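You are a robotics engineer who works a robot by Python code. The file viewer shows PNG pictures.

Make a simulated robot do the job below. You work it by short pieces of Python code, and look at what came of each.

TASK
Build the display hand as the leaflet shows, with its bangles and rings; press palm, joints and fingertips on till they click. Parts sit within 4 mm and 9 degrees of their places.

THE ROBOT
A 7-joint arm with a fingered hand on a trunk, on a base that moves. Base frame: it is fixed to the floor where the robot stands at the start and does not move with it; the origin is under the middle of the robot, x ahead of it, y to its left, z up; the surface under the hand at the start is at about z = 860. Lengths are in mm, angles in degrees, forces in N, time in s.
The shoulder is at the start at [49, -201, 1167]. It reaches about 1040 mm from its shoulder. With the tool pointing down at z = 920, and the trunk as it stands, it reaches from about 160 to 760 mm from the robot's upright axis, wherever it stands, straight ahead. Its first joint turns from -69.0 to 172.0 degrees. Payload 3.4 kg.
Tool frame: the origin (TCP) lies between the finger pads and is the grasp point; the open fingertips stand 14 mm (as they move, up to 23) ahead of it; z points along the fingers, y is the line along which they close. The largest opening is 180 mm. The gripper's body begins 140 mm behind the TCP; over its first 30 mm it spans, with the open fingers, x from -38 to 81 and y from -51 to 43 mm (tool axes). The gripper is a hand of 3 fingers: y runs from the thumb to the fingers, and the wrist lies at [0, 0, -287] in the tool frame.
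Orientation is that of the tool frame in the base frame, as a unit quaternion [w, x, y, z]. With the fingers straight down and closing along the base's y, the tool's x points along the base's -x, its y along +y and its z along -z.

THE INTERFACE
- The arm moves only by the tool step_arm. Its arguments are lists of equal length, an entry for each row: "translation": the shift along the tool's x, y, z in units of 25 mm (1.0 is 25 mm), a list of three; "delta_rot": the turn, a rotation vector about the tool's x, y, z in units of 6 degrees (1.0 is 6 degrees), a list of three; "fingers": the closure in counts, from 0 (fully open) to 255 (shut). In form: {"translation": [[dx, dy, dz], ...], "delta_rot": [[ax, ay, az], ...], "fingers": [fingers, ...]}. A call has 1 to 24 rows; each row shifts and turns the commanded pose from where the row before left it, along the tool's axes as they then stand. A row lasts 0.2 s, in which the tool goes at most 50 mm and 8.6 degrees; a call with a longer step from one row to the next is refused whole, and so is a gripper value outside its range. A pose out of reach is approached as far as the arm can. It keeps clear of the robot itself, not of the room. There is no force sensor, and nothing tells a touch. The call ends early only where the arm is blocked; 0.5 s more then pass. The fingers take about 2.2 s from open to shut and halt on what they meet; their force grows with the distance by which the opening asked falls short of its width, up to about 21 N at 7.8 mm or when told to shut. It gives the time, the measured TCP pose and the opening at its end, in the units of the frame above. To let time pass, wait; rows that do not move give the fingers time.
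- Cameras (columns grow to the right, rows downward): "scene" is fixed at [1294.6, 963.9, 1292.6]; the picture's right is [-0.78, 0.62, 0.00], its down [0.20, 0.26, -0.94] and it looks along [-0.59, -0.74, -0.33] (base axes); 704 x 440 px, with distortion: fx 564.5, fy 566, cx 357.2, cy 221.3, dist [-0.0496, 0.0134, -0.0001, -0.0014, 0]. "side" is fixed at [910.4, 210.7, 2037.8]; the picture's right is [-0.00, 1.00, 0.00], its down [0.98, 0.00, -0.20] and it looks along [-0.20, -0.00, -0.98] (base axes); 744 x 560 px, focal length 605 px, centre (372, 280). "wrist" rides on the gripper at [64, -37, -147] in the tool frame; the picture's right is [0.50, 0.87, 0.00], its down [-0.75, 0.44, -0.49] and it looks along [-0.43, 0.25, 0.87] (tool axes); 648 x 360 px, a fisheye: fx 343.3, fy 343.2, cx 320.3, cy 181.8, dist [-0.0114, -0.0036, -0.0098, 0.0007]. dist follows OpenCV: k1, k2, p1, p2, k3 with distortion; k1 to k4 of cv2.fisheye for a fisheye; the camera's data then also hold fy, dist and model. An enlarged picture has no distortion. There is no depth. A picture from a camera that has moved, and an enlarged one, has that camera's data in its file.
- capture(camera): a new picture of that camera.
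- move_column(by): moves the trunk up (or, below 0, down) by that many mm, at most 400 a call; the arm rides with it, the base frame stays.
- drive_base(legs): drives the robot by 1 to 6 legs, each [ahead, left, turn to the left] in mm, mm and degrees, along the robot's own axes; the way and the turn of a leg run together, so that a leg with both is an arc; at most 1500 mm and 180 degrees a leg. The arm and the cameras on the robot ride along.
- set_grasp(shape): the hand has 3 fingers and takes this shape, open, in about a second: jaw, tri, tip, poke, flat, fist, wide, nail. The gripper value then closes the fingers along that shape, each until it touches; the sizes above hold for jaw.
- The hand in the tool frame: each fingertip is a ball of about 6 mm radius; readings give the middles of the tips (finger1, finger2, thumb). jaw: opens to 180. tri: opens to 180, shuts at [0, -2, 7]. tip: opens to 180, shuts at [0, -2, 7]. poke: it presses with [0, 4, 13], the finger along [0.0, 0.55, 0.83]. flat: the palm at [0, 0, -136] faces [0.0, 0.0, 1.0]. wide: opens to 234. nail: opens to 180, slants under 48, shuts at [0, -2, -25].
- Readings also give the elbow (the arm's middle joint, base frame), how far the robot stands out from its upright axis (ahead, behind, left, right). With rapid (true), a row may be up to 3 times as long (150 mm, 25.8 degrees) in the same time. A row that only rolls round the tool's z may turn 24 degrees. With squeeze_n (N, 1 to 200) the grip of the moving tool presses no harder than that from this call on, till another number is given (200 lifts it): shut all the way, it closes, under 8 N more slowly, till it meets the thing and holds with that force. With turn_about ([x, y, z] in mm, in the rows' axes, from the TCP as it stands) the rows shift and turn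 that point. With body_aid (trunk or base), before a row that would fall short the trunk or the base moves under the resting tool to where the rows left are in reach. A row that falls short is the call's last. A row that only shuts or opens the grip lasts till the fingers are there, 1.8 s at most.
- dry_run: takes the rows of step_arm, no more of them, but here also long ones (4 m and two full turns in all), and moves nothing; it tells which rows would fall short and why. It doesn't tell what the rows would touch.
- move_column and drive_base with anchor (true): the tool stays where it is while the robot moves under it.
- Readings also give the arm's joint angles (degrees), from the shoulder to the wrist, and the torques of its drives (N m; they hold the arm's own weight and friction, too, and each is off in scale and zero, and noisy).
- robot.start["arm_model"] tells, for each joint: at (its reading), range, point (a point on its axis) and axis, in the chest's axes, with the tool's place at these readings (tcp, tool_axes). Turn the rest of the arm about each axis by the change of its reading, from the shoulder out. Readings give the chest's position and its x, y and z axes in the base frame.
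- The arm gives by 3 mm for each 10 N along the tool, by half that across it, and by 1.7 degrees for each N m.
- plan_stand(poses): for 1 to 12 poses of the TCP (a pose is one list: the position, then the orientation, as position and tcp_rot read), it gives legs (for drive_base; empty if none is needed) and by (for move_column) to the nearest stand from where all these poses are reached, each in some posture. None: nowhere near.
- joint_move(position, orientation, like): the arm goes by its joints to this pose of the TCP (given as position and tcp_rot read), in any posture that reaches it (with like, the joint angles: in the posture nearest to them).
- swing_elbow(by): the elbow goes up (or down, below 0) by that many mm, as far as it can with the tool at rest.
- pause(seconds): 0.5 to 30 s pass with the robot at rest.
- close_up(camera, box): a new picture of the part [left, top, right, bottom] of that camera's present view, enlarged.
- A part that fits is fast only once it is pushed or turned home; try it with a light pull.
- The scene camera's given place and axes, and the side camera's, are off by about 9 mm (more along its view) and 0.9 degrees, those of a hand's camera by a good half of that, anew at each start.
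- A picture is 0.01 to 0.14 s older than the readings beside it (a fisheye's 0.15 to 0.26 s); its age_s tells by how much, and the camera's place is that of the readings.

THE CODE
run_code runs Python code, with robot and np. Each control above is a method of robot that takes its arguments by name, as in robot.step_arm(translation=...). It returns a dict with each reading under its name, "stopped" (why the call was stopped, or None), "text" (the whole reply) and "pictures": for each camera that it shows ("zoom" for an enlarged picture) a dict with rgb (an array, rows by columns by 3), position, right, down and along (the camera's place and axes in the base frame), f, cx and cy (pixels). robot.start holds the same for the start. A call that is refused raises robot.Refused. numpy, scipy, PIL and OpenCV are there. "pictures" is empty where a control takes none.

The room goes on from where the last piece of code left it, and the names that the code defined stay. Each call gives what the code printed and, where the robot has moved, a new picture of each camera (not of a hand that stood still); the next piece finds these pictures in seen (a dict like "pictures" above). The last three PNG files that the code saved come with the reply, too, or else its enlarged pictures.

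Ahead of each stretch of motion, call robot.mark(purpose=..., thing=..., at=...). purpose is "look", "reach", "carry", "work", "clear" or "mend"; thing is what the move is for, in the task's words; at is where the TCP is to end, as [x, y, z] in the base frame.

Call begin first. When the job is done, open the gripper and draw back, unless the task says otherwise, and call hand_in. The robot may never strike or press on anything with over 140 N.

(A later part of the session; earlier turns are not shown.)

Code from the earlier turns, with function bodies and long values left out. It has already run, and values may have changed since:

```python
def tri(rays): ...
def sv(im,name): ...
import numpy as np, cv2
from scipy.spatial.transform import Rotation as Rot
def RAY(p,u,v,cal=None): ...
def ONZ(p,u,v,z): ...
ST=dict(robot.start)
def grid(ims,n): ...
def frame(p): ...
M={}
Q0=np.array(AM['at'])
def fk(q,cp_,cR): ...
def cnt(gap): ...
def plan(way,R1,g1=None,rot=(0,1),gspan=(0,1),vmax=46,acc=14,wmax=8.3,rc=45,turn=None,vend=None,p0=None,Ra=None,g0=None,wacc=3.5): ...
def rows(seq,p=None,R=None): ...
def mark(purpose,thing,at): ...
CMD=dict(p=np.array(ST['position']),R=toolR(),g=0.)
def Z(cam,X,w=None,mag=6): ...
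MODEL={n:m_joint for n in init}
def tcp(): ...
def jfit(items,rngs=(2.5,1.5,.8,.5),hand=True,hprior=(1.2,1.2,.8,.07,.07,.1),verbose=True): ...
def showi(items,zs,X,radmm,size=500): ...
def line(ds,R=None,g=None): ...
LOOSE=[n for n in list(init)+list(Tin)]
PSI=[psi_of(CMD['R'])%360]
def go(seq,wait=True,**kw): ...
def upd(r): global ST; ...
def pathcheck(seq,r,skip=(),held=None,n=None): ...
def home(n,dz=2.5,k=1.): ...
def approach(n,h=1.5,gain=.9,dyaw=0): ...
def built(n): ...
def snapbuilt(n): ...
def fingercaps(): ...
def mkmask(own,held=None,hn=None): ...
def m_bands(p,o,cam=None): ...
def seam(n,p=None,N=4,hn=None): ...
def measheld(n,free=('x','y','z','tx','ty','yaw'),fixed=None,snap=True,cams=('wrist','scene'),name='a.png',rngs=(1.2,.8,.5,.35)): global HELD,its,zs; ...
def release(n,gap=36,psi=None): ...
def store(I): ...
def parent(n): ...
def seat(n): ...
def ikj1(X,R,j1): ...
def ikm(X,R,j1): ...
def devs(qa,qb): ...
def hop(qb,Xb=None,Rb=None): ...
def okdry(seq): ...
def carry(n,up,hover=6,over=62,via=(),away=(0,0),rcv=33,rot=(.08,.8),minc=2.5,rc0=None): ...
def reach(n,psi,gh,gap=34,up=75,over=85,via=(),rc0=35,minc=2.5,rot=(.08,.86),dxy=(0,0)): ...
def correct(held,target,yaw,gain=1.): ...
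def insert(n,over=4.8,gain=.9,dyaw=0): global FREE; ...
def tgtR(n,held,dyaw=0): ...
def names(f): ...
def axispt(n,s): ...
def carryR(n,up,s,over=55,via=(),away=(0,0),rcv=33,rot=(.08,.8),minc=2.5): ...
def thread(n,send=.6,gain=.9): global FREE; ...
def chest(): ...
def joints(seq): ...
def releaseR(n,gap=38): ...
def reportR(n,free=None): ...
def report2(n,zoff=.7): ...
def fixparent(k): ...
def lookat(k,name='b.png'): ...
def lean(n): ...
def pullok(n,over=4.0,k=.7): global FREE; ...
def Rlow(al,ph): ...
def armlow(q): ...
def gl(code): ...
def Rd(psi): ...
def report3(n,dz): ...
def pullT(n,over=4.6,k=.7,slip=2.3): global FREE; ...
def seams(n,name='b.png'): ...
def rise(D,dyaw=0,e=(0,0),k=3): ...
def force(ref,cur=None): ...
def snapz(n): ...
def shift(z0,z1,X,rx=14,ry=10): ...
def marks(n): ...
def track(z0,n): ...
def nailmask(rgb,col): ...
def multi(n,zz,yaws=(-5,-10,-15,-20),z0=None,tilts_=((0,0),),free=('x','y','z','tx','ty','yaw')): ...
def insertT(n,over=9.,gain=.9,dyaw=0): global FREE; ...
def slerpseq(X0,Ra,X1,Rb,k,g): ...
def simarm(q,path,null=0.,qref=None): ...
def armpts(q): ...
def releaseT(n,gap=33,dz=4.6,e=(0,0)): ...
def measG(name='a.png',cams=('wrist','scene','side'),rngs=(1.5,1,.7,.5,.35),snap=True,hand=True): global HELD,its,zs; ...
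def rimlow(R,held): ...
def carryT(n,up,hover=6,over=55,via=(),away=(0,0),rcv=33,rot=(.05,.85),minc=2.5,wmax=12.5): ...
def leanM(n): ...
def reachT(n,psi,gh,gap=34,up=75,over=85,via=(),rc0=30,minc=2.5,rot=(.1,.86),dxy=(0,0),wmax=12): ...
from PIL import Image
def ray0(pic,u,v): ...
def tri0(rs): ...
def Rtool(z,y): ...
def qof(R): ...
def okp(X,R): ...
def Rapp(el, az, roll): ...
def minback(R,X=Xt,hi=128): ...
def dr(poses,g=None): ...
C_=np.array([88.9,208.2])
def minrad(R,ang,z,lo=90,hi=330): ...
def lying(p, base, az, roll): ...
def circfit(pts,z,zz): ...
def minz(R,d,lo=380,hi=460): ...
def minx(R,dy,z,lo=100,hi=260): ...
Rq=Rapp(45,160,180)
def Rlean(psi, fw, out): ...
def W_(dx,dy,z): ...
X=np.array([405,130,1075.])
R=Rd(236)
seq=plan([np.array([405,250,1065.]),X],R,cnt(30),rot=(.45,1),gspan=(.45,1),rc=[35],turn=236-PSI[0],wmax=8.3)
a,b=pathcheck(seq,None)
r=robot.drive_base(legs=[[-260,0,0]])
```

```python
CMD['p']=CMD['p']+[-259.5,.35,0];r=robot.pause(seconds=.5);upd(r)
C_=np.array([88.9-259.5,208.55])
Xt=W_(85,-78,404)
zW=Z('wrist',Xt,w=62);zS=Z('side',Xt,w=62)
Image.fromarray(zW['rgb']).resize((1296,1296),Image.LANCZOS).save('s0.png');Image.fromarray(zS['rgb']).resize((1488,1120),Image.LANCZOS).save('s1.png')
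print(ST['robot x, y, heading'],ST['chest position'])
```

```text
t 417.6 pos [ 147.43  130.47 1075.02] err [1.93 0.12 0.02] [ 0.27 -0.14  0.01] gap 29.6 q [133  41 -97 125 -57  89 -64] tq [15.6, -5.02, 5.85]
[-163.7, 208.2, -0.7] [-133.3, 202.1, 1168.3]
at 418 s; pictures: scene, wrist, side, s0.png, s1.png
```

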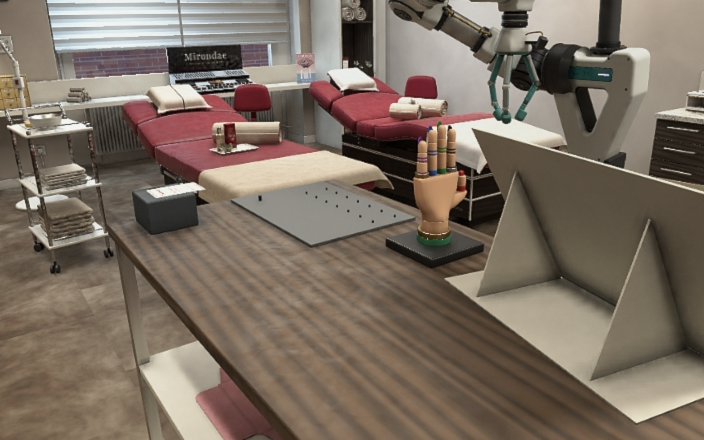

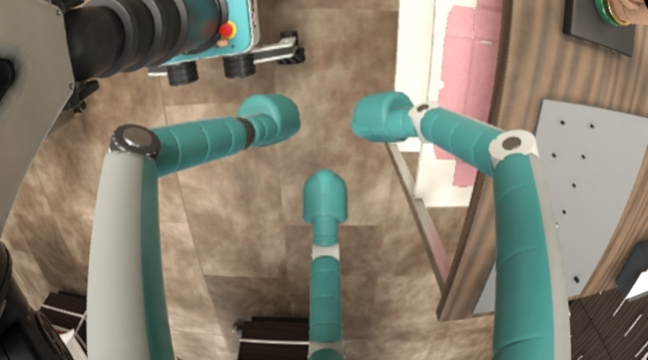

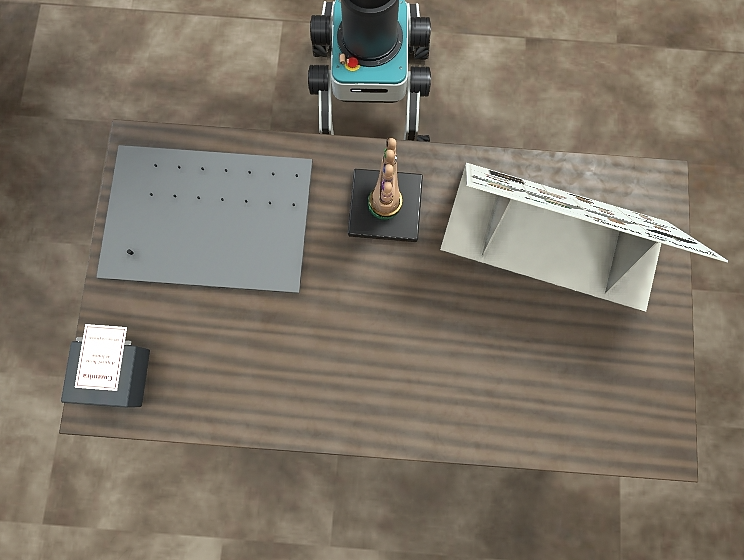

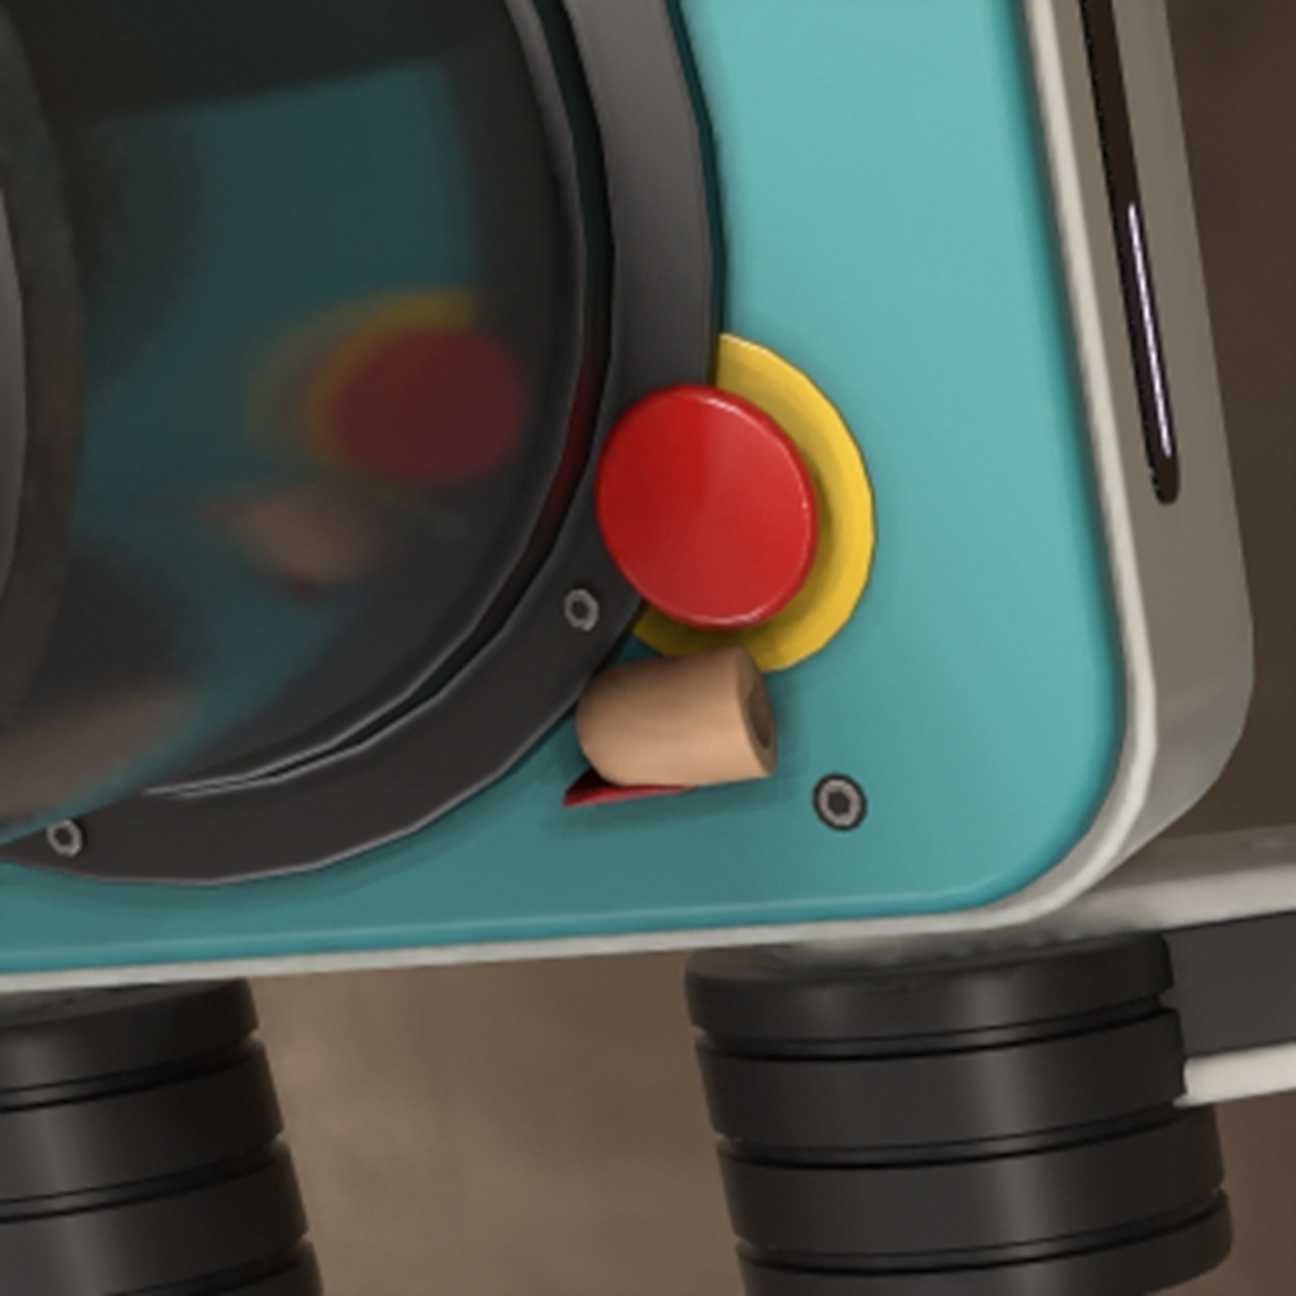

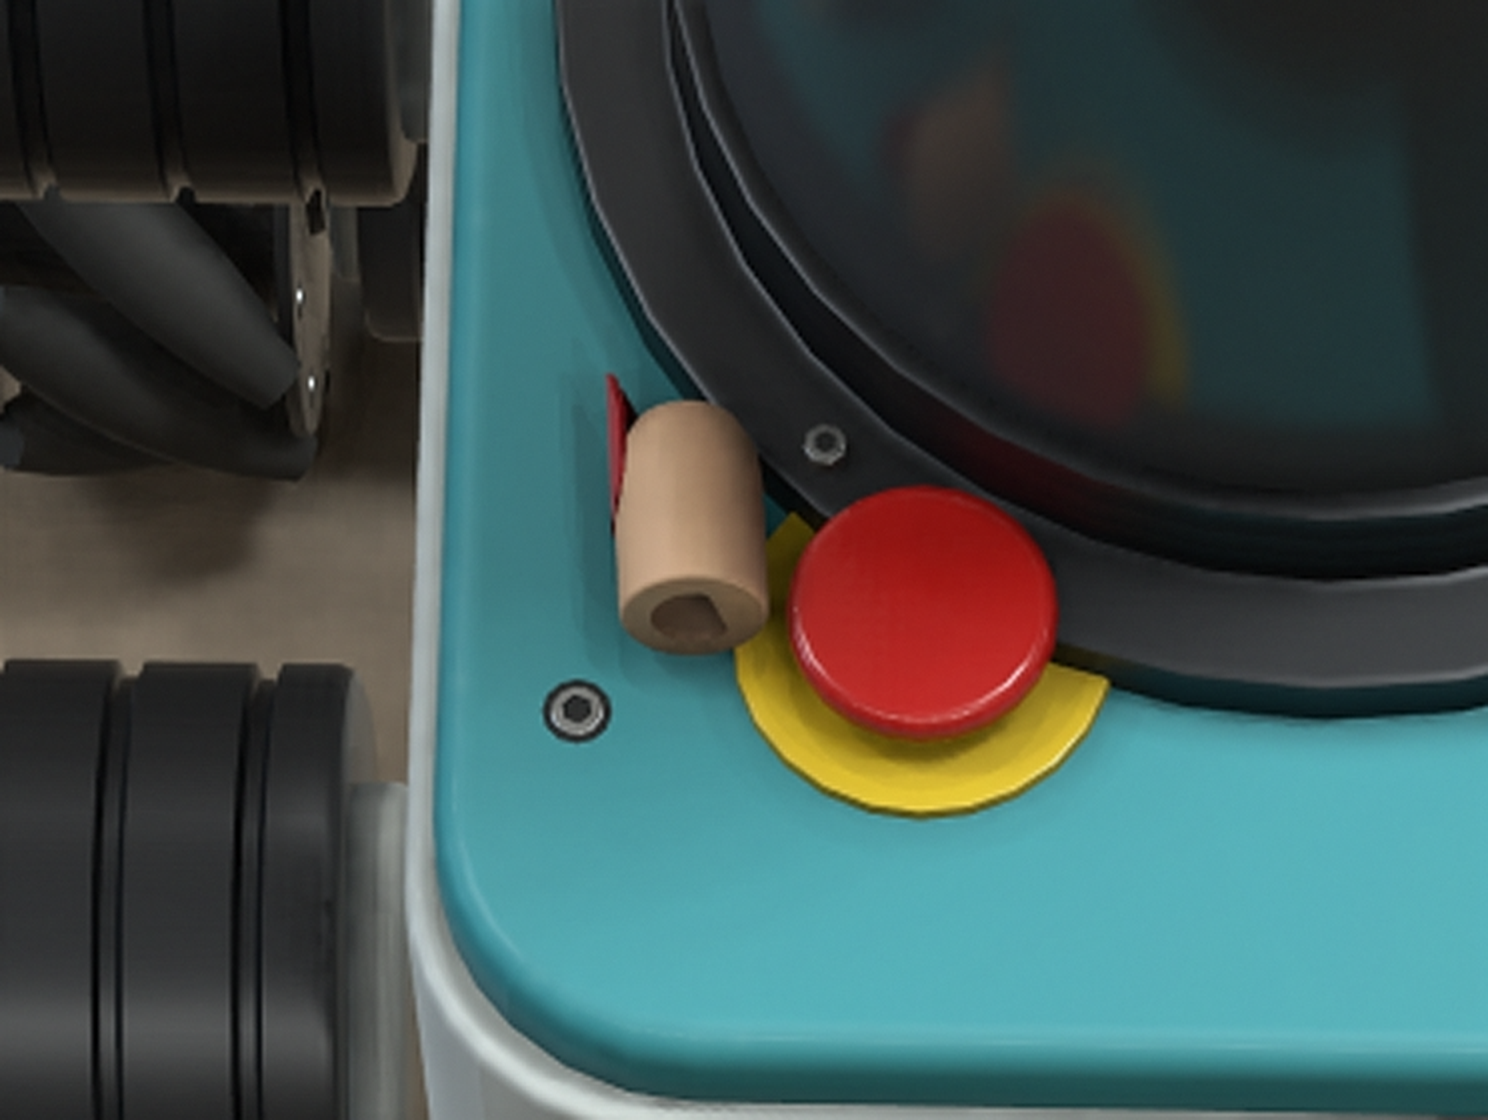

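```python
def T2(a,b):
    X,e=tri([RAY(zW,a[0]/2-.25,a[1]/2-.25),RAY(zS,b[0]/2-.25,b[1]/2-.25)]);return np.round(X-[*C_,0],1),round(e[0],1)
for nm,a,b in [('screw',(839,802),(577,710)),('flange screw',(581,609),(825,442)),('nail',(564,804),(610,373)),('hole',(757,712),(691,614)),('cap',(706,505),(924,608))]: print(nm,T2(a,b))
for zz in (394,):
    print('front edge',ONZ(zS,900/2,1045/2,zz)-[*C_,0],ONZ(zW,1085/2,600/2,zz)-[*C_,0],'side',ONZ(zS,465/2,600/2,zz)-[*C_,0],'screw',ONZ(zS,577/2,710/2,zz)-[*C_,0],ONZ(zW,839/2,802/2,zz)-[*C_,0])
way=[W_(300,-170,880),W_(235,-185,690),W_(150,-110,550),W_(140,-100,485)]
Rl=Rlean(34,4,2)
seq=plan(way,Rl,cnt(138),rot=(.02,.8),gspan=(.3,.85),rc=[120,120,40],vend=8,turn=34-PSI[0],wmax=12,wacc=4.5)
rw=rows(seq);print(len(seq),np.linalg.norm(rw['delta_rot'],axis=1).max()*6,np.linalg.norm(rw['translation'],axis=1).max()*25)
s_=seq if len(seq)<=24 else [seq[int(round(i))] for i in np.linspace(0,len(seq)-1,24)]
print(robot.dry_run(**rows(s_))['text'])
cp_=np.array(ST['chest position']);cR=np.array(ST['chest axes']).T;q=np.array(ST['joint angles'],float)
for nul in (0,.02):
    Q=simarm(q,seq,null=nul,qref=np.array(Q0))
    for qq,s in list(zip(Q,seq))[3::4]+[(Q[-1],seq[-1])]: print(np.round(s[0]-[*C_,0]),np.round(qq),'elbow',np.round(fk(qq,cp_,cR)[2][3]))
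```

```text
screw (array([104.9, -96.6, 401.2]), 0.6)
flange screw (array([ 73.6, -66.1, 410.8]), 0.5)
nail (array([ 64.8, -93.1, 411.3]), 0.4)
hole (array([ 97.4, -82.1, 410.8]), 0.6)
cap (array([ 95.3, -53.3, 409.6]), 0.6)
front edge [145.76 -56.32 394.  ] [147.21 -70.39 394.  ] side [  85.69 -111.94  394.  ] screw [100.6  -97.57 394.  ] [103.19 -96.91 394.  ]
27 11.582998094792408 34.69785474010945
every row is in reach
fingertips at the last pose, as now bent (base frame): [[-49.0, 110.0, 480.0], [-19.0, 130.0, 478.0], [-16.0, 93.0, 477.0]]
[ 312. -102. 1024.] [ 132.   45. -104.  131.  -63.   84.  -48.] elbow [ 120. -249. 1334.]
[ 300. -148.  917.] [ 128.   51. -118.  139.  -79.   75.   -1.] elbow [ 111. -277. 1298.]
[ 275. -175.  807.] [ 117.   50. -129.  142.  -98.   68.   51.] elbow [ 133. -279. 1244.]
[ 233. -174.  698.] [  96.   49. -130.  138. -118.   66.  105.] elbow [ 153. -270. 1147.]
[ 186. -141.  609.] [  72.   46. -122.  132. -134.   67.  151.] elbow [ 137. -255. 1037.]
[ 146. -106.  521.] [  59.   37. -121.  122. -144.   66.  160.] elbow [ 130. -205.  958.]
[ 140. -100.  485.] [  55.   34. -122.  116. -146.   63.  160.] elbow [ 123. -191.  938.]
[ 312. -102. 1024.] [103.  42. -72. 130. -71. 104. -38.] elbow [ 180. -235. 1218.]
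[ 300. -148.  917.] [ 94.  53. -81. 139. -85.  97.   3.] elbow [ 134. -288. 1167.]
[ 275. -175.  807.] [  88.   59.  -97.  142. -102.   87.   47.] elbow [ 103. -310. 1132.]
[ 233. -174.  698.] [  77.   57. -109.  138. -120.   77.   96.] elbow [ 100. -303. 1083.]
[ 186. -141.  609.] [  62.   51. -110.  132. -135.   73.  143.] elbow [  95. -276. 1009.]
[ 146. -106.  521.] [  49.   42. -111.  122. -146.   70.  152.] elbow [  85. -230.  937.]
[ 140. -100.  485.] [  46.   39. -111.  116. -148.   67.  151.] elbow [  78. -217.  919.]
at 418 s; pictures: scene, wrist, side
```

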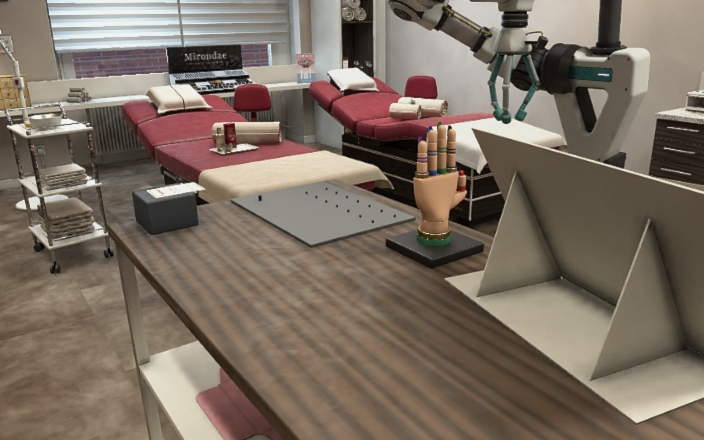

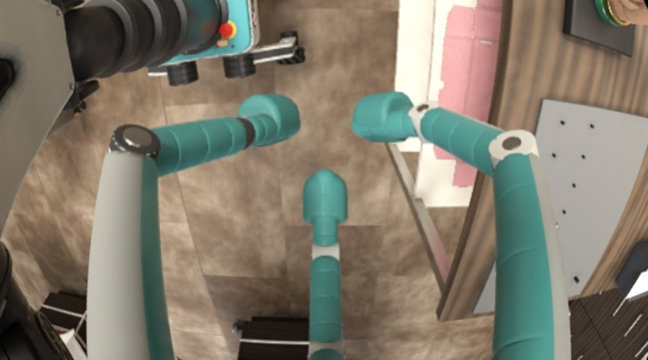

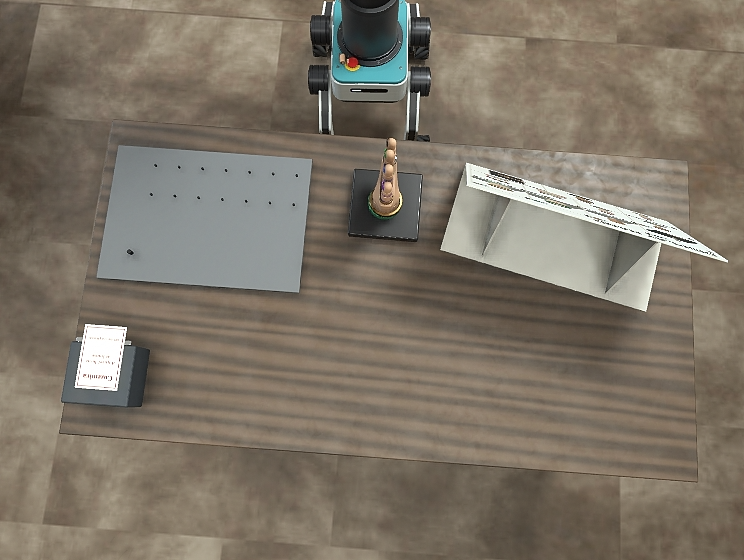

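```python
mark('mend','red fingertip',seq[-1][0]);go(seq,rapid=True);PSI[0]=34
print(ST['fingertips'],ST['elbow'],ST['robot x, y, heading'])
zW0=zW
zW=Z('wrist',Xt,w=200);zS=Z('side',Xt,w=100)
Image.fromarray(zW['rgb']).resize((1296,1296),Image.LANCZOS).save('s0.png');Image.fromarray(zS['rgb']).resize((1488,1120),Image.LANCZOS).save('s1.png')
```

```text
t 424.6 pos [-26.68 109.84 487.24] err [3.92 1.29 2.24] [ 0.11 -0.1   0.03] gap 138.9 q [  50   37 -116  116 -147   66  155] tq [10.82, 2.14, 2.72]
[[65.9, 36.4, 8.0], [-65.4, 36.7, 7.4], [-0.1, -74.1, 7.7]] [99.1, -201.1, 929.9] [-163.8, 208.2, -0.7]
at 425 s; pictures: scene, wrist, side, s0.png, s1.png
```

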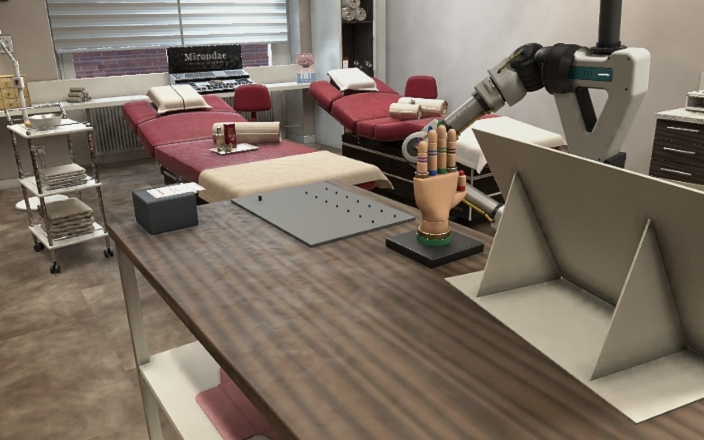

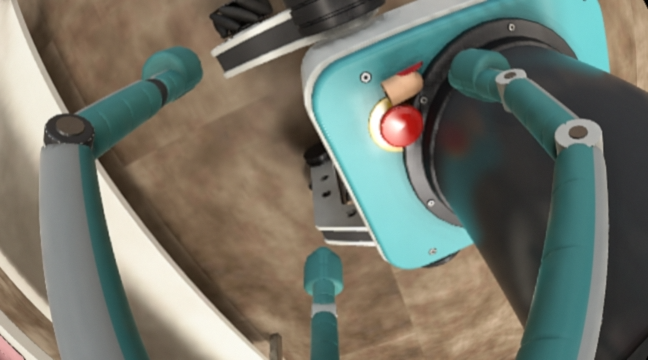

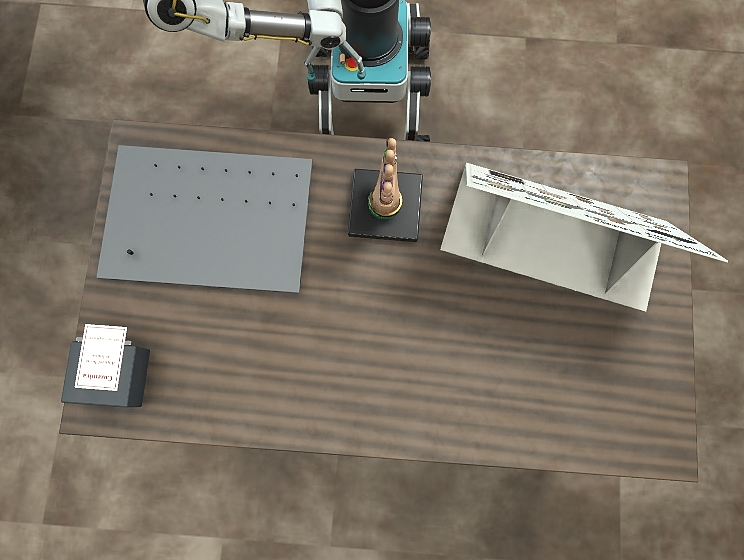

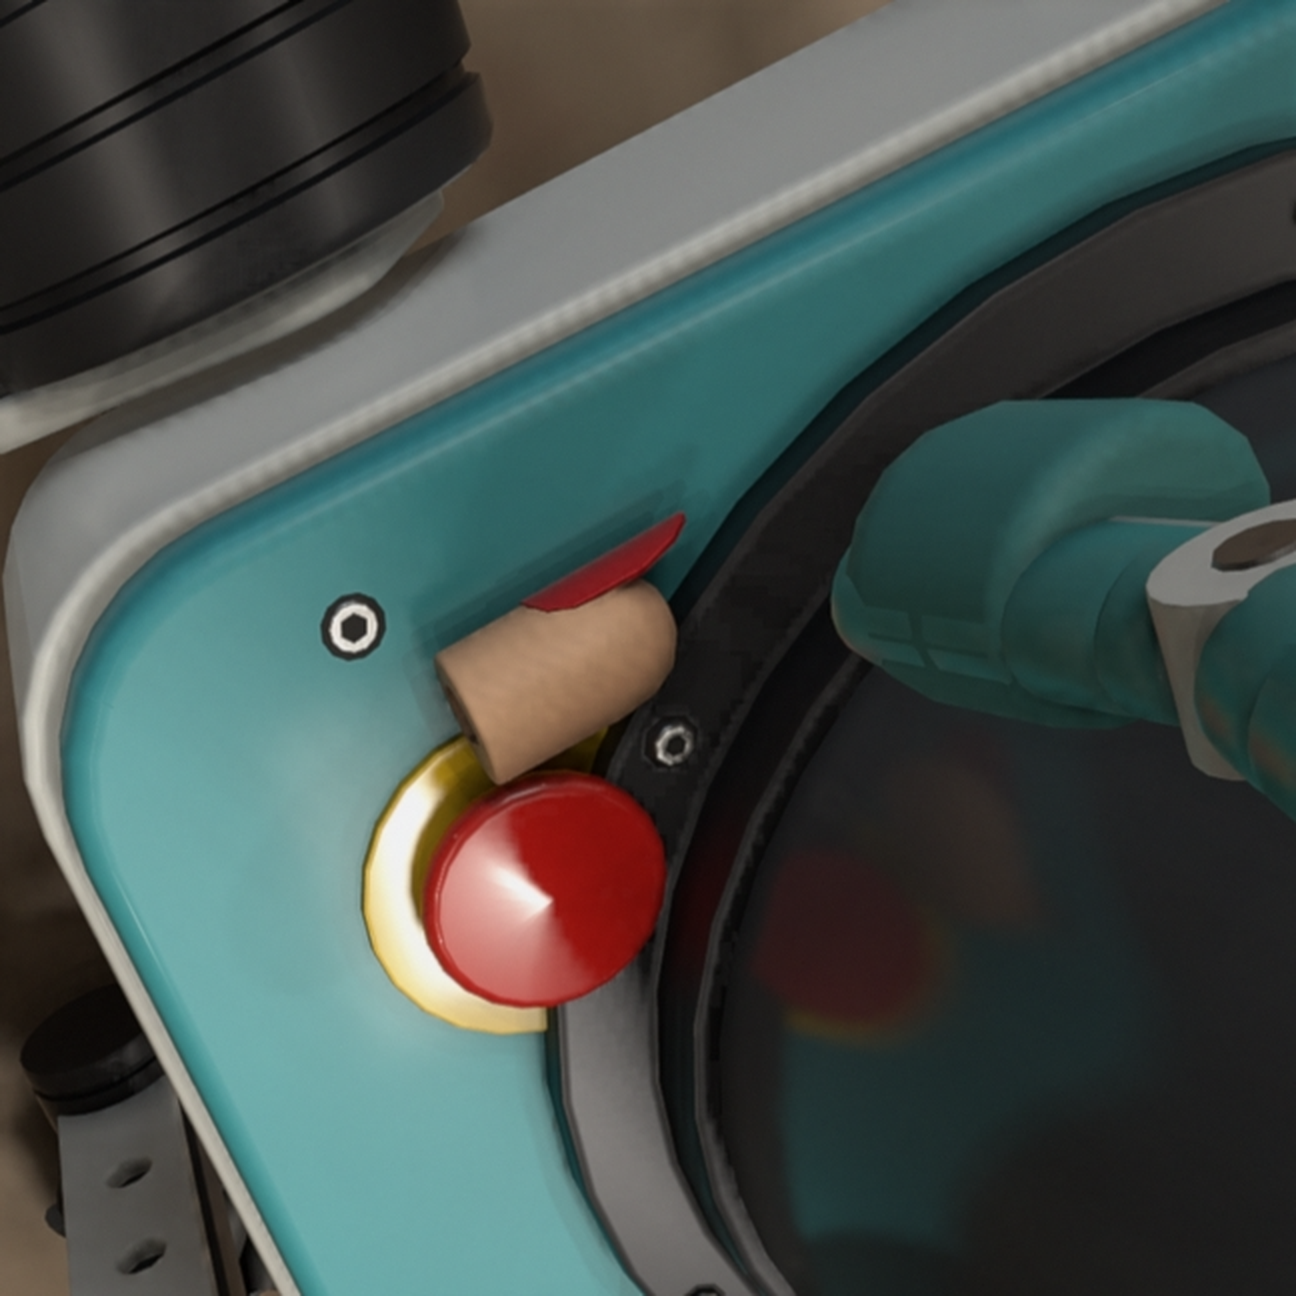

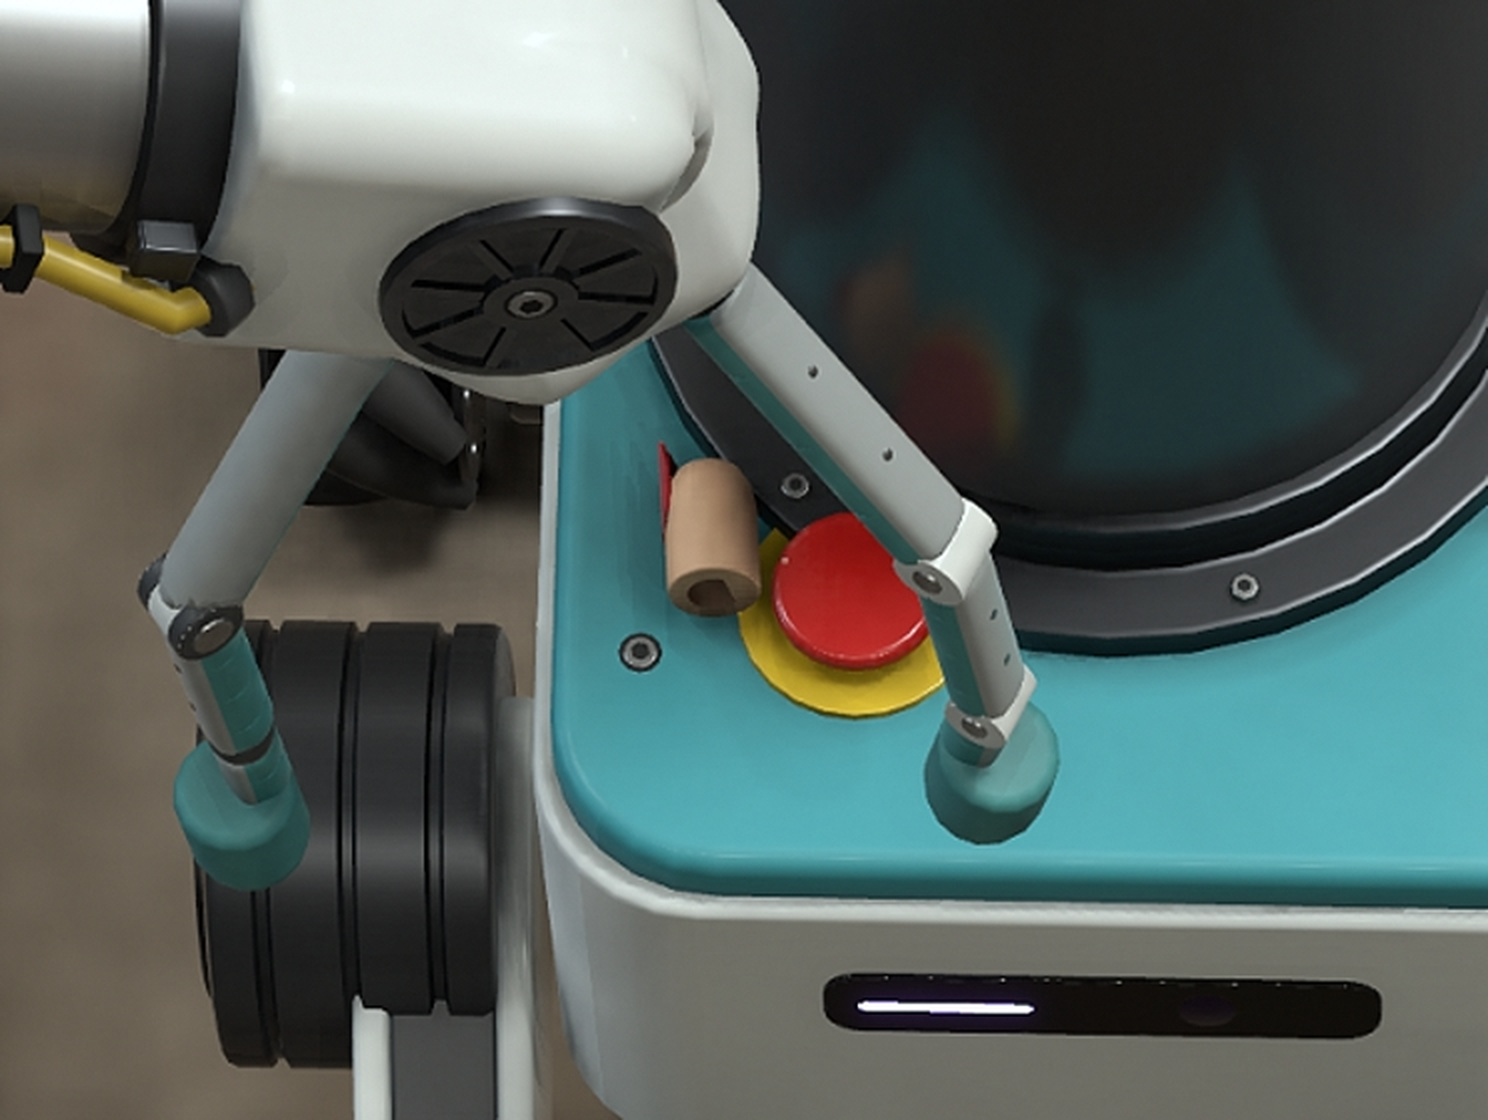

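```python
zWs=[zW0]
for nm,a,b in [('screw',(353,627),(640,652)),('flange screw',(674,744),(795,485)),('nail',(683,515),(661,443)),('cap',(549,904),(853,585))]: print(nm,T2(a,b))
def lie(az,roll):
    a=np.array([np.cos(np.radians(az)),np.sin(np.radians(az)),0.]);up=np.array([0,0,1.]);s=np.cross(up,a)
    nn=np.cos(np.radians(roll))*s+np.sin(np.radians(roll))*up   # nail direction
    x=-nn;return np.stack([x,np.cross(a,x),a],1)
PL=dict(M['Tred']);b_=W_(96,-82,406);PL.update(x=b_[0],y=b_[1],z=b_[2],tx=0,ty=0,yaw=0,R0=lie(184,-10))
print(frame(PL))
def fitL(free=('x','y','z','tx','ty','yaw'),name='a.png',rngs=(3,2,1.2,.8,.5,.35),hand=False,cams=('wrist','side'),prior=None):
    global PL,zL,itL
    c,Rp=frame(PL);c=c+Rp[:,2]*15;zL=[Z(k,c,w=(120 if k=='wrist' else 62)) for k in cams]
    it=dict(n='L',m=MODEL['Tred'],p=PL,free=list(free),zs=zL)
    if prior: it['prior']=prior
    itL=jfit([it],rngs=rngs,hand=hand);PL=itL[0]['p'];c0,Rp=frame(PL)
    PL.update(R0=Rp,tx=0,ty=0,yaw=0)
    a=Rp[:,2];print('base',c0-[*C_,0],'dome top',c0+a*PL['h']-[*C_,0],'az',round(np.degrees(np.arctan2(a[1],a[0]))%360,1),'el',round(np.degrees(np.arcsin(a[2])),1),'nail',-Rp[:,0])
    sv(grid(showi([dict(itL[0],p=PL)],zL,c,30,560),2),name)
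fitL()
t,R=tcp();print('balls',t+np.array(ST['fingertips'])@R.T-[*C_,0])
```

```text
screw (array([105.2, -97.2, 402.3]), 0.1)
flange screw (array([ 73.2, -66.7, 410.6]), 0.2)
nail (array([ 64. , -93.7, 409.9]), 0.3)
cap (array([ 95.8, -54.4, 412.6]), 0.2)
(array([-74.6 , 126.55, 406.  ]), array([[-0.07, -0.01, -1.  ],
       [ 0.98,  0.17, -0.07],
       [ 0.17, -0.98,  0.  ]]))
  L {'x': -73.47, 'y': 126.3, 'z': 410.71, 'tx': -0.18, 'ty': 0.91, 'yaw': -6.77} ['wr 39/90 0.10', 'si 20/75 0.07']
base [ 97.13 -82.25 410.71] dome top [ 69.61 -83.72 410.7 ] az 183.1 el -0.0 nail [ 0.05 -0.96 -0.29]
balls [[  68.56 -105.22  484.12]
 [ 177.08  -31.42  480.04]
 [ 184.78 -159.68  474.48]]
at 425 s; pictures: a.png
```

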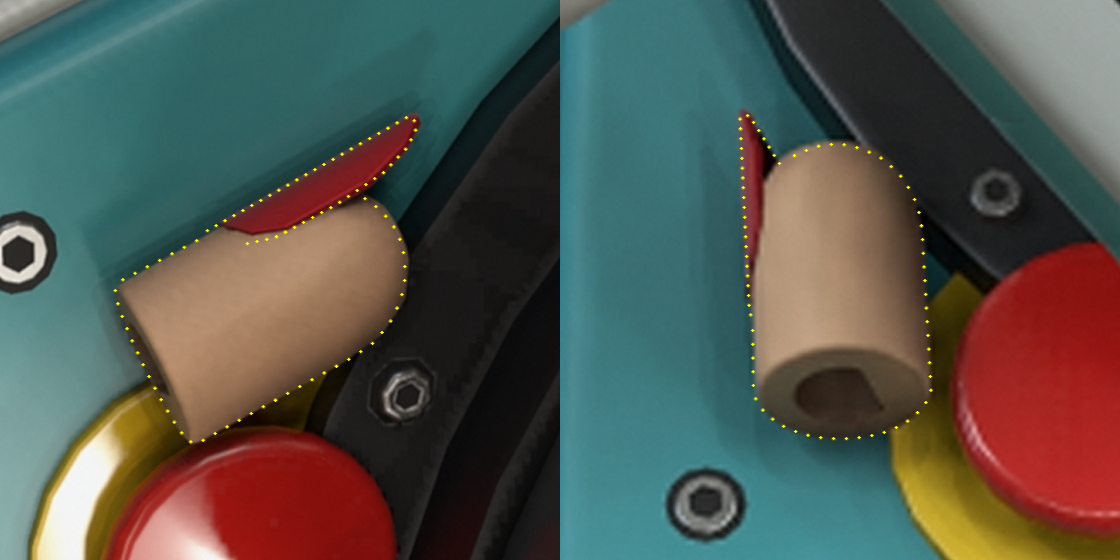

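```python
def tipsat(r): return np.array([[.875*r,.484*r,7.7],[-.872*r,.489*r,7.4],[0,-r*.99,7.5]])
def balls():
    t,R=tcp();return t+np.array(ST['fingertips'],float)@R.T-[*C_,0]
Rg=Rlean(33,3.8,0.);L=W_(61.5,-85.2,416.8);Xg=L-Rg@tipsat(58)[0]
print('tcp',Xg-[*C_,0],'balls',Xg+tipsat(58)@Rg.T-[*C_,0],Xg+tipsat(17.5)@Rg.T-[*C_,0])
e=tcp()[0]-CMD['p'];Xc=Xg-e
seq=plan([Xc+[3,-4,28],Xc],Rg,cnt(104),rot=(0,.7),gspan=(0,.45),rc=[16],vend=4,acc=7,vmax=20)
print(len(seq),[np.round(s[0]-[*C_,0]).tolist() for s in seq]);print(robot.dry_run(**rows(seq))['text'])
```

```text
tcp [119.73 -81.1  420.65] balls [[  61.5   -85.2   416.8 ]
 [ 146.15  -29.77  411.48]
 [ 150.44 -129.26  411.09]] [[101.81 -82.34 414.12]
 [127.36 -65.61 412.73]
 [128.65 -95.63 412.54]]
8 [[138.0, -99.0, 482.0], [134.0, -96.0, 474.0], [127.0, -92.0, 461.0], [121.0, -87.0, 447.0], [118.0, -85.0, 435.0], [117.0, -83.0, 426.0], [116.0, -83.0, 420.0], [116.0, -82.0, 418.0]]
would fall short: row 5, 6, 7 (row 5: the arm would meet the robot's body; short by 5.0 mm and 0.0 degrees; no clear posture reaches the last pose from here; it does with the base -71.0 mm ahead and 71.0 to the left; it does with the tool turned by [25.0, 16.0, -2.0] degrees about the base axes; with body_aid the robot looks for a place from which the rows are in reach)
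fingertips at the last pose, as now bent (base frame): [[-127.0, 124.0, 415.0], [-18.0, 195.0, 409.0], [-11.0, 65.0, 408.0]]
at 425 s; pictures: scene, wrist, side
```

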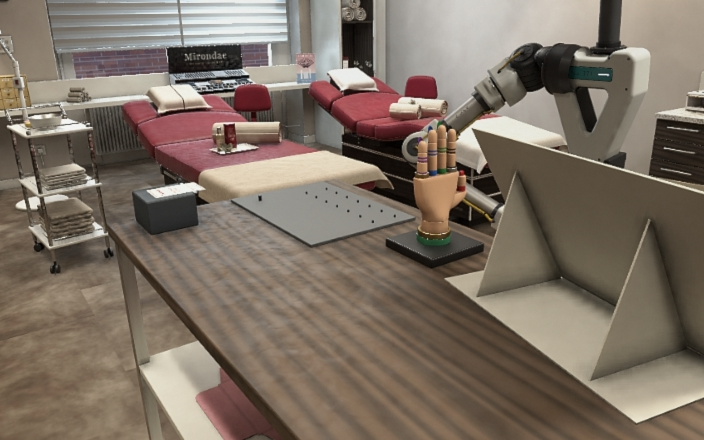

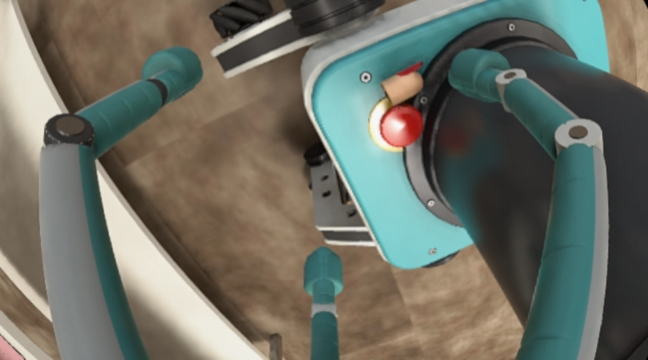

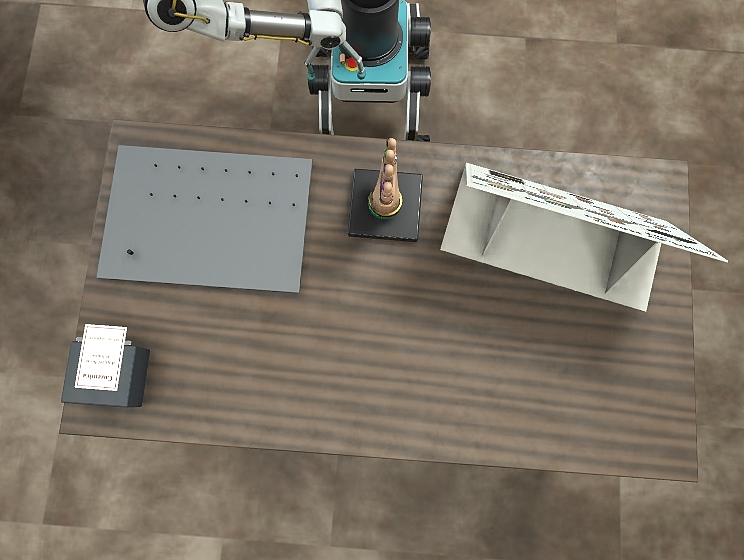

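```python
seq=plan([Xc+[2.5,-3,17]],Rg,cnt(104),rot=(0,.8),gspan=(0,.6),vend=4,acc=7,vmax=20)
okdry(seq);mark('mend','red fingertip',Xg+[2.5,-3,17]);go(seq);PSI[0]=33
print(ST['fingertips']);fitL();print('balls',balls())
e=tcp()[0]-CMD['p']
for dz in (0,1,2):
    print(dz,robot.dry_run(**rows([(Xg-e+[0,0,dz],Rg,CMD['g'])]))['text'])
```

```text
t 427.7 pos [-49.09 125.69 434.28] err [ 3.19  2.53 -1.12] [ 0.47 -0.28 -0.09] gap 103.4 q [  44   32 -115  107 -151   65  157] tq [8.9, 0.84, 2.24]
[[49.9, 29.3, 6.8], [-49.7, 28.9, 8.5], [0.3, -58.1, 7.0]]
  L {'x': -74.85, 'y': 127.28, 'z': 409.73, 'tx': -1.33, 'ty': 0.38, 'yaw': -5.45} ['wr 42/81 0.05', 'si 20/73 0.22']
base [ 95.75 -81.27 409.73] dome top [ 68.22 -82.39 409.16] az 182.3 el -1.2 nail [ 0.05 -0.92 -0.38]
balls [[  63.39  -85.36  431.03]
 [ 146.96  -31.52  424.62]
 [ 152.34 -131.73  424.96]]
0 every row is in reach
fingertips at the last pose, as now bent (base frame): [[-109.0, 124.0, 419.0], [-25.0, 179.0, 412.0], [-20.0, 78.0, 413.0]]
1 every row is in reach
fingertips at the last pose, as now bent (base frame): [[-109.0, 124.0, 420.0], [-25.0, 179.0, 413.0], [-20.0, 78.0, 414.0]]
2 every row is in reach
fingertips at the last pose, as now bent (base frame): [[-109.0, 124.0, 421.0], [-25.0, 179.0, 414.0], [-20.0, 78.0, 415.0]]
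at 428 s; pictures: scene, wrist, side, a.png
```

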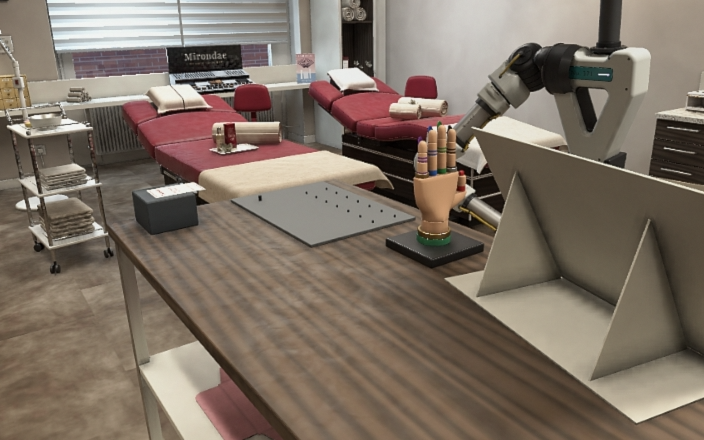

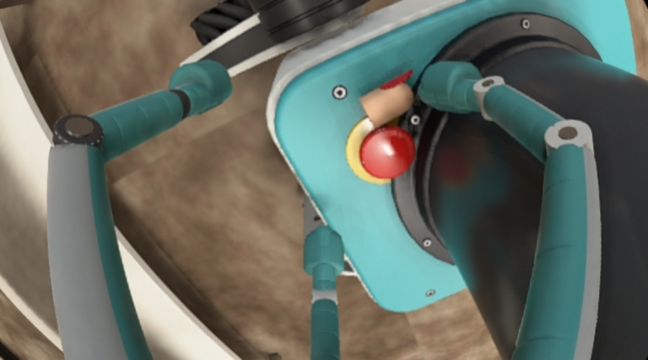

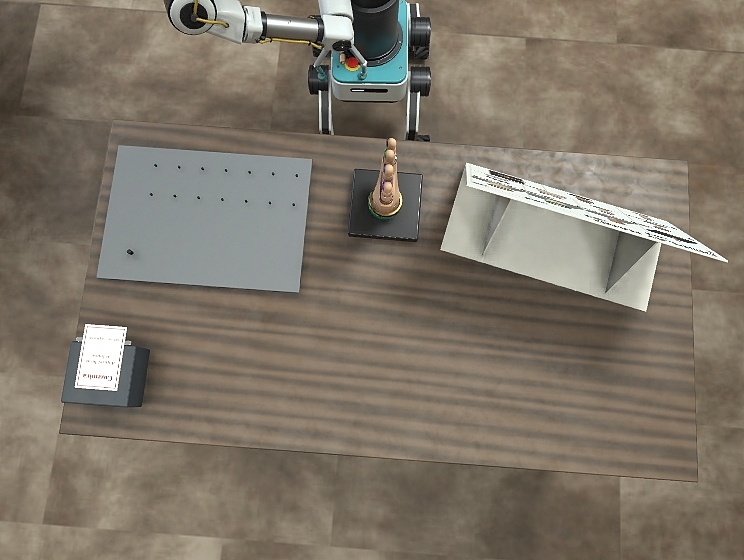

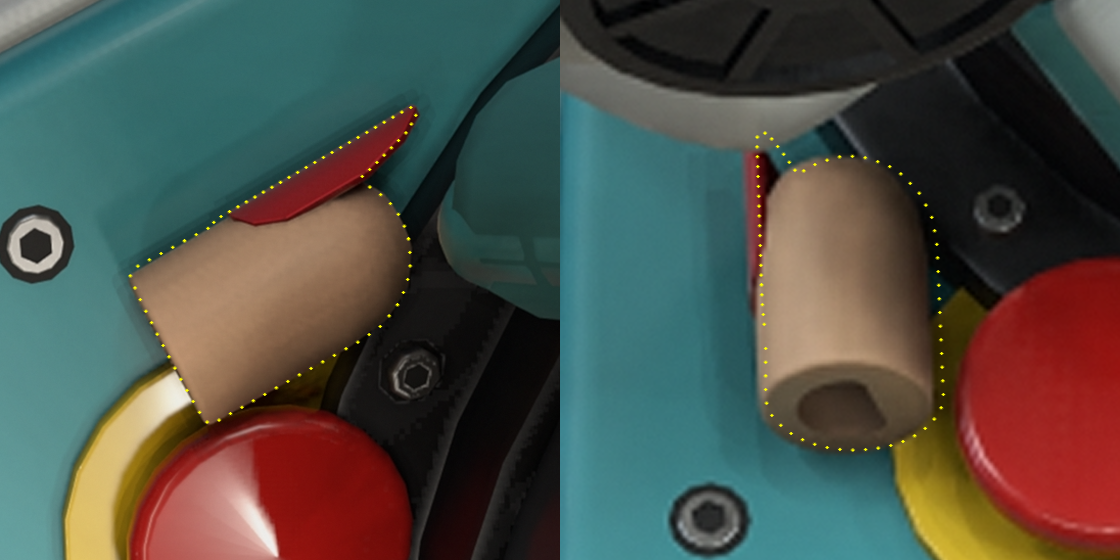

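```python
def relL():
    c0,Rp=frame(PL);a=Rp[:,2].copy();a[2]=0;a/=np.linalg.norm(a);s=np.cross([0,0,1.],a);dc=c0+Rp[:,2]*(PL['h']-PL['dh']);B=balls()+[*C_,0]-dc
    out=np.stack([B@a,B@s,B[:,2]],1);print('balls from the dome centre (along, outward, up)',out.round(1).tolist());return out
relL()
d=np.array([-2.7,1.9,-15.1]);seq=line([d*[.4,.4,.2],d*[.8,.8,.5],d*[1,1,.8],d*[1,1,.95],d]);okdry(seq)
mark('mend','red fingertip',tcp()[0]+d);go(seq)
fitL(cams=('wrist',),prior=dict(z=1.,tx=1,ty=3));print('balls',balls());relL()
```

```text
balls from the dome centre (along, outward, up) [[14.1, 2.8, 21.7], [-71.6, -47.6, 15.3], [-72.9, 52.7, 15.6]]
t 429.5 pos [-50.39 127.18 420.14] err [ 4.59  2.12 -0.17] [ 0.4  -0.28 -0.14] gap 103.5 q [  42   31 -114  104 -152   64  156] tq [9.54, 1.3, 2.26]
  L {'x': -74.24, 'y': 127.04, 'z': 410.01, 'tx': 0.03, 'ty': -0.11, 'yaw': -1.67} ['wr 45/81 0.04']
base [ 96.36 -81.51 410.01] dome top [ 68.84 -82.68 409.44] az 182.4 el -1.2 nail [ 0.05 -0.91 -0.4 ]
balls [[  62.08  -83.81  416.88]
 [ 145.71  -30.06  410.42]
 [ 150.99 -130.28  410.89]]
balls from the dome centre (along, outward, up) [[15.9, 0.8, 7.3], [-69.9, -49.3, 0.8], [-70.9, 51.1, 1.3]]
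at 430 s; pictures: scene, wrist, side, a.png
```

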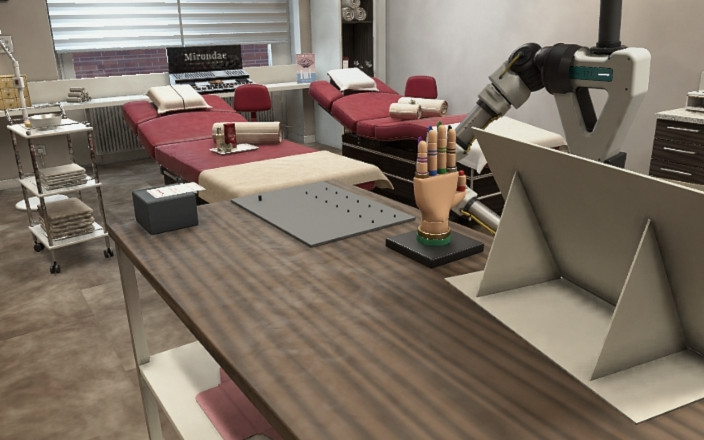

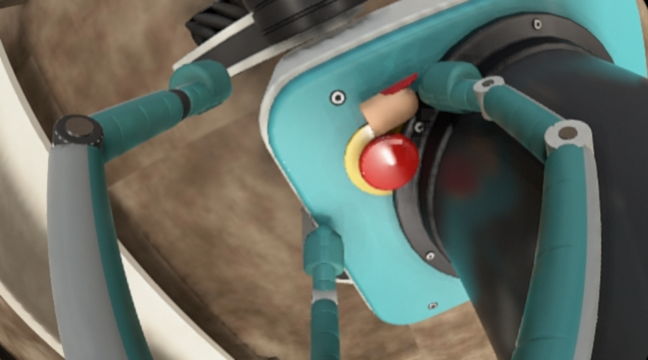

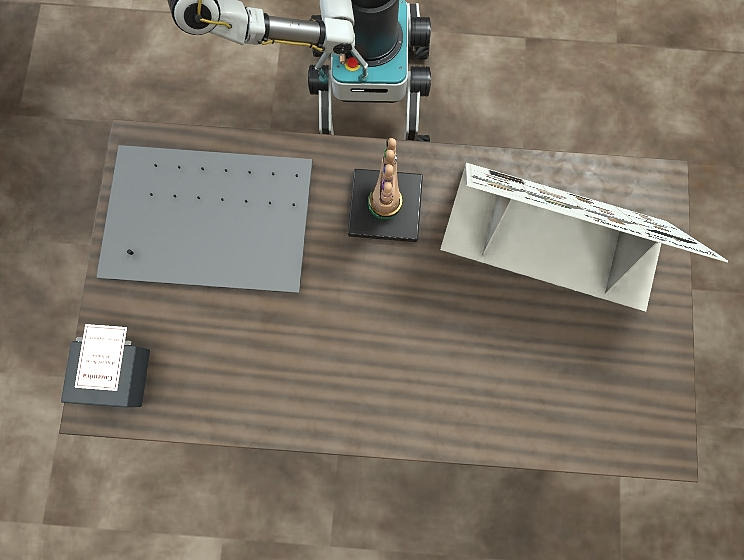

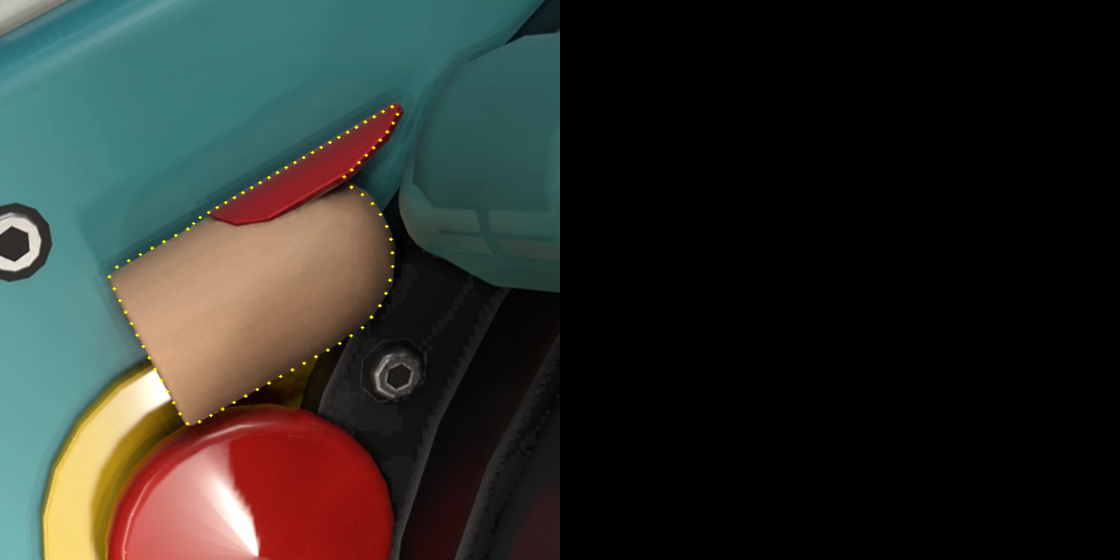

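```python
def rake(g0,g1,k,d=(0,0,0),sq=5,adv=None):
    global PL
    d=np.array(d,float);seq=[(CMD['p']+d*min(1,(i+1)/k*1.5),CMD['R'],cnt(g0+(g1-g0)*(i+1)/k)) for i in range(k)]
    mark('mend','red fingertip',tcp()[0]+d);go(seq,squeeze_n=sq)
    c0,Rp=frame(PL);c0=c0-Rp[:,2]*((g0-g1)/2 if adv is None else adv);PL.update(x=c0[0],y=c0[1]);print(ST['fingertips'])
    fitL(cams=('wrist',),prior=dict(z=.5,tx=4,ty=8),rngs=(3.5,2.5,1.5,1,.6,.35));print('balls',balls());relL()
rake(104,76,4,adv=11.3)
```

```text
t 432.5 pos [-50.34 127.18 420.24] err [ 4.65  2.13 -0.06] [ 0.4  -0.29 -0.14] gap 75.4 q [  42   31 -114  104 -152   64  156] tq [9.42, 0.72, 2.04]
[[38.1, 22.0, 8.2], [-38.3, 22.2, 6.8], [0.0, -44.3, 7.4]]
  L {'x': -59.23, 'y': 129.31, 'z': 410.03, 'tx': 1.98, 'ty': 4.09, 'yaw': 12.08} ['wr 22/95 0.12']
base [111.37 -79.24 410.03] dome top [ 83.84 -79.01 411.12] az 179.5 el 2.3 nail [-0.02 -0.98 -0.2 ]
balls [[  75.9   -83.52  414.73]
 [ 139.94  -41.88  412.51]
 [ 143.8  -118.52  411.12]]
balls from the dome centre (along, outward, up) [[17.0, 4.6, 4.0], [-46.7, -37.6, 1.8], [-51.2, 39.0, 0.4]]
at 432 s; pictures: scene, wrist, side, a.png
```

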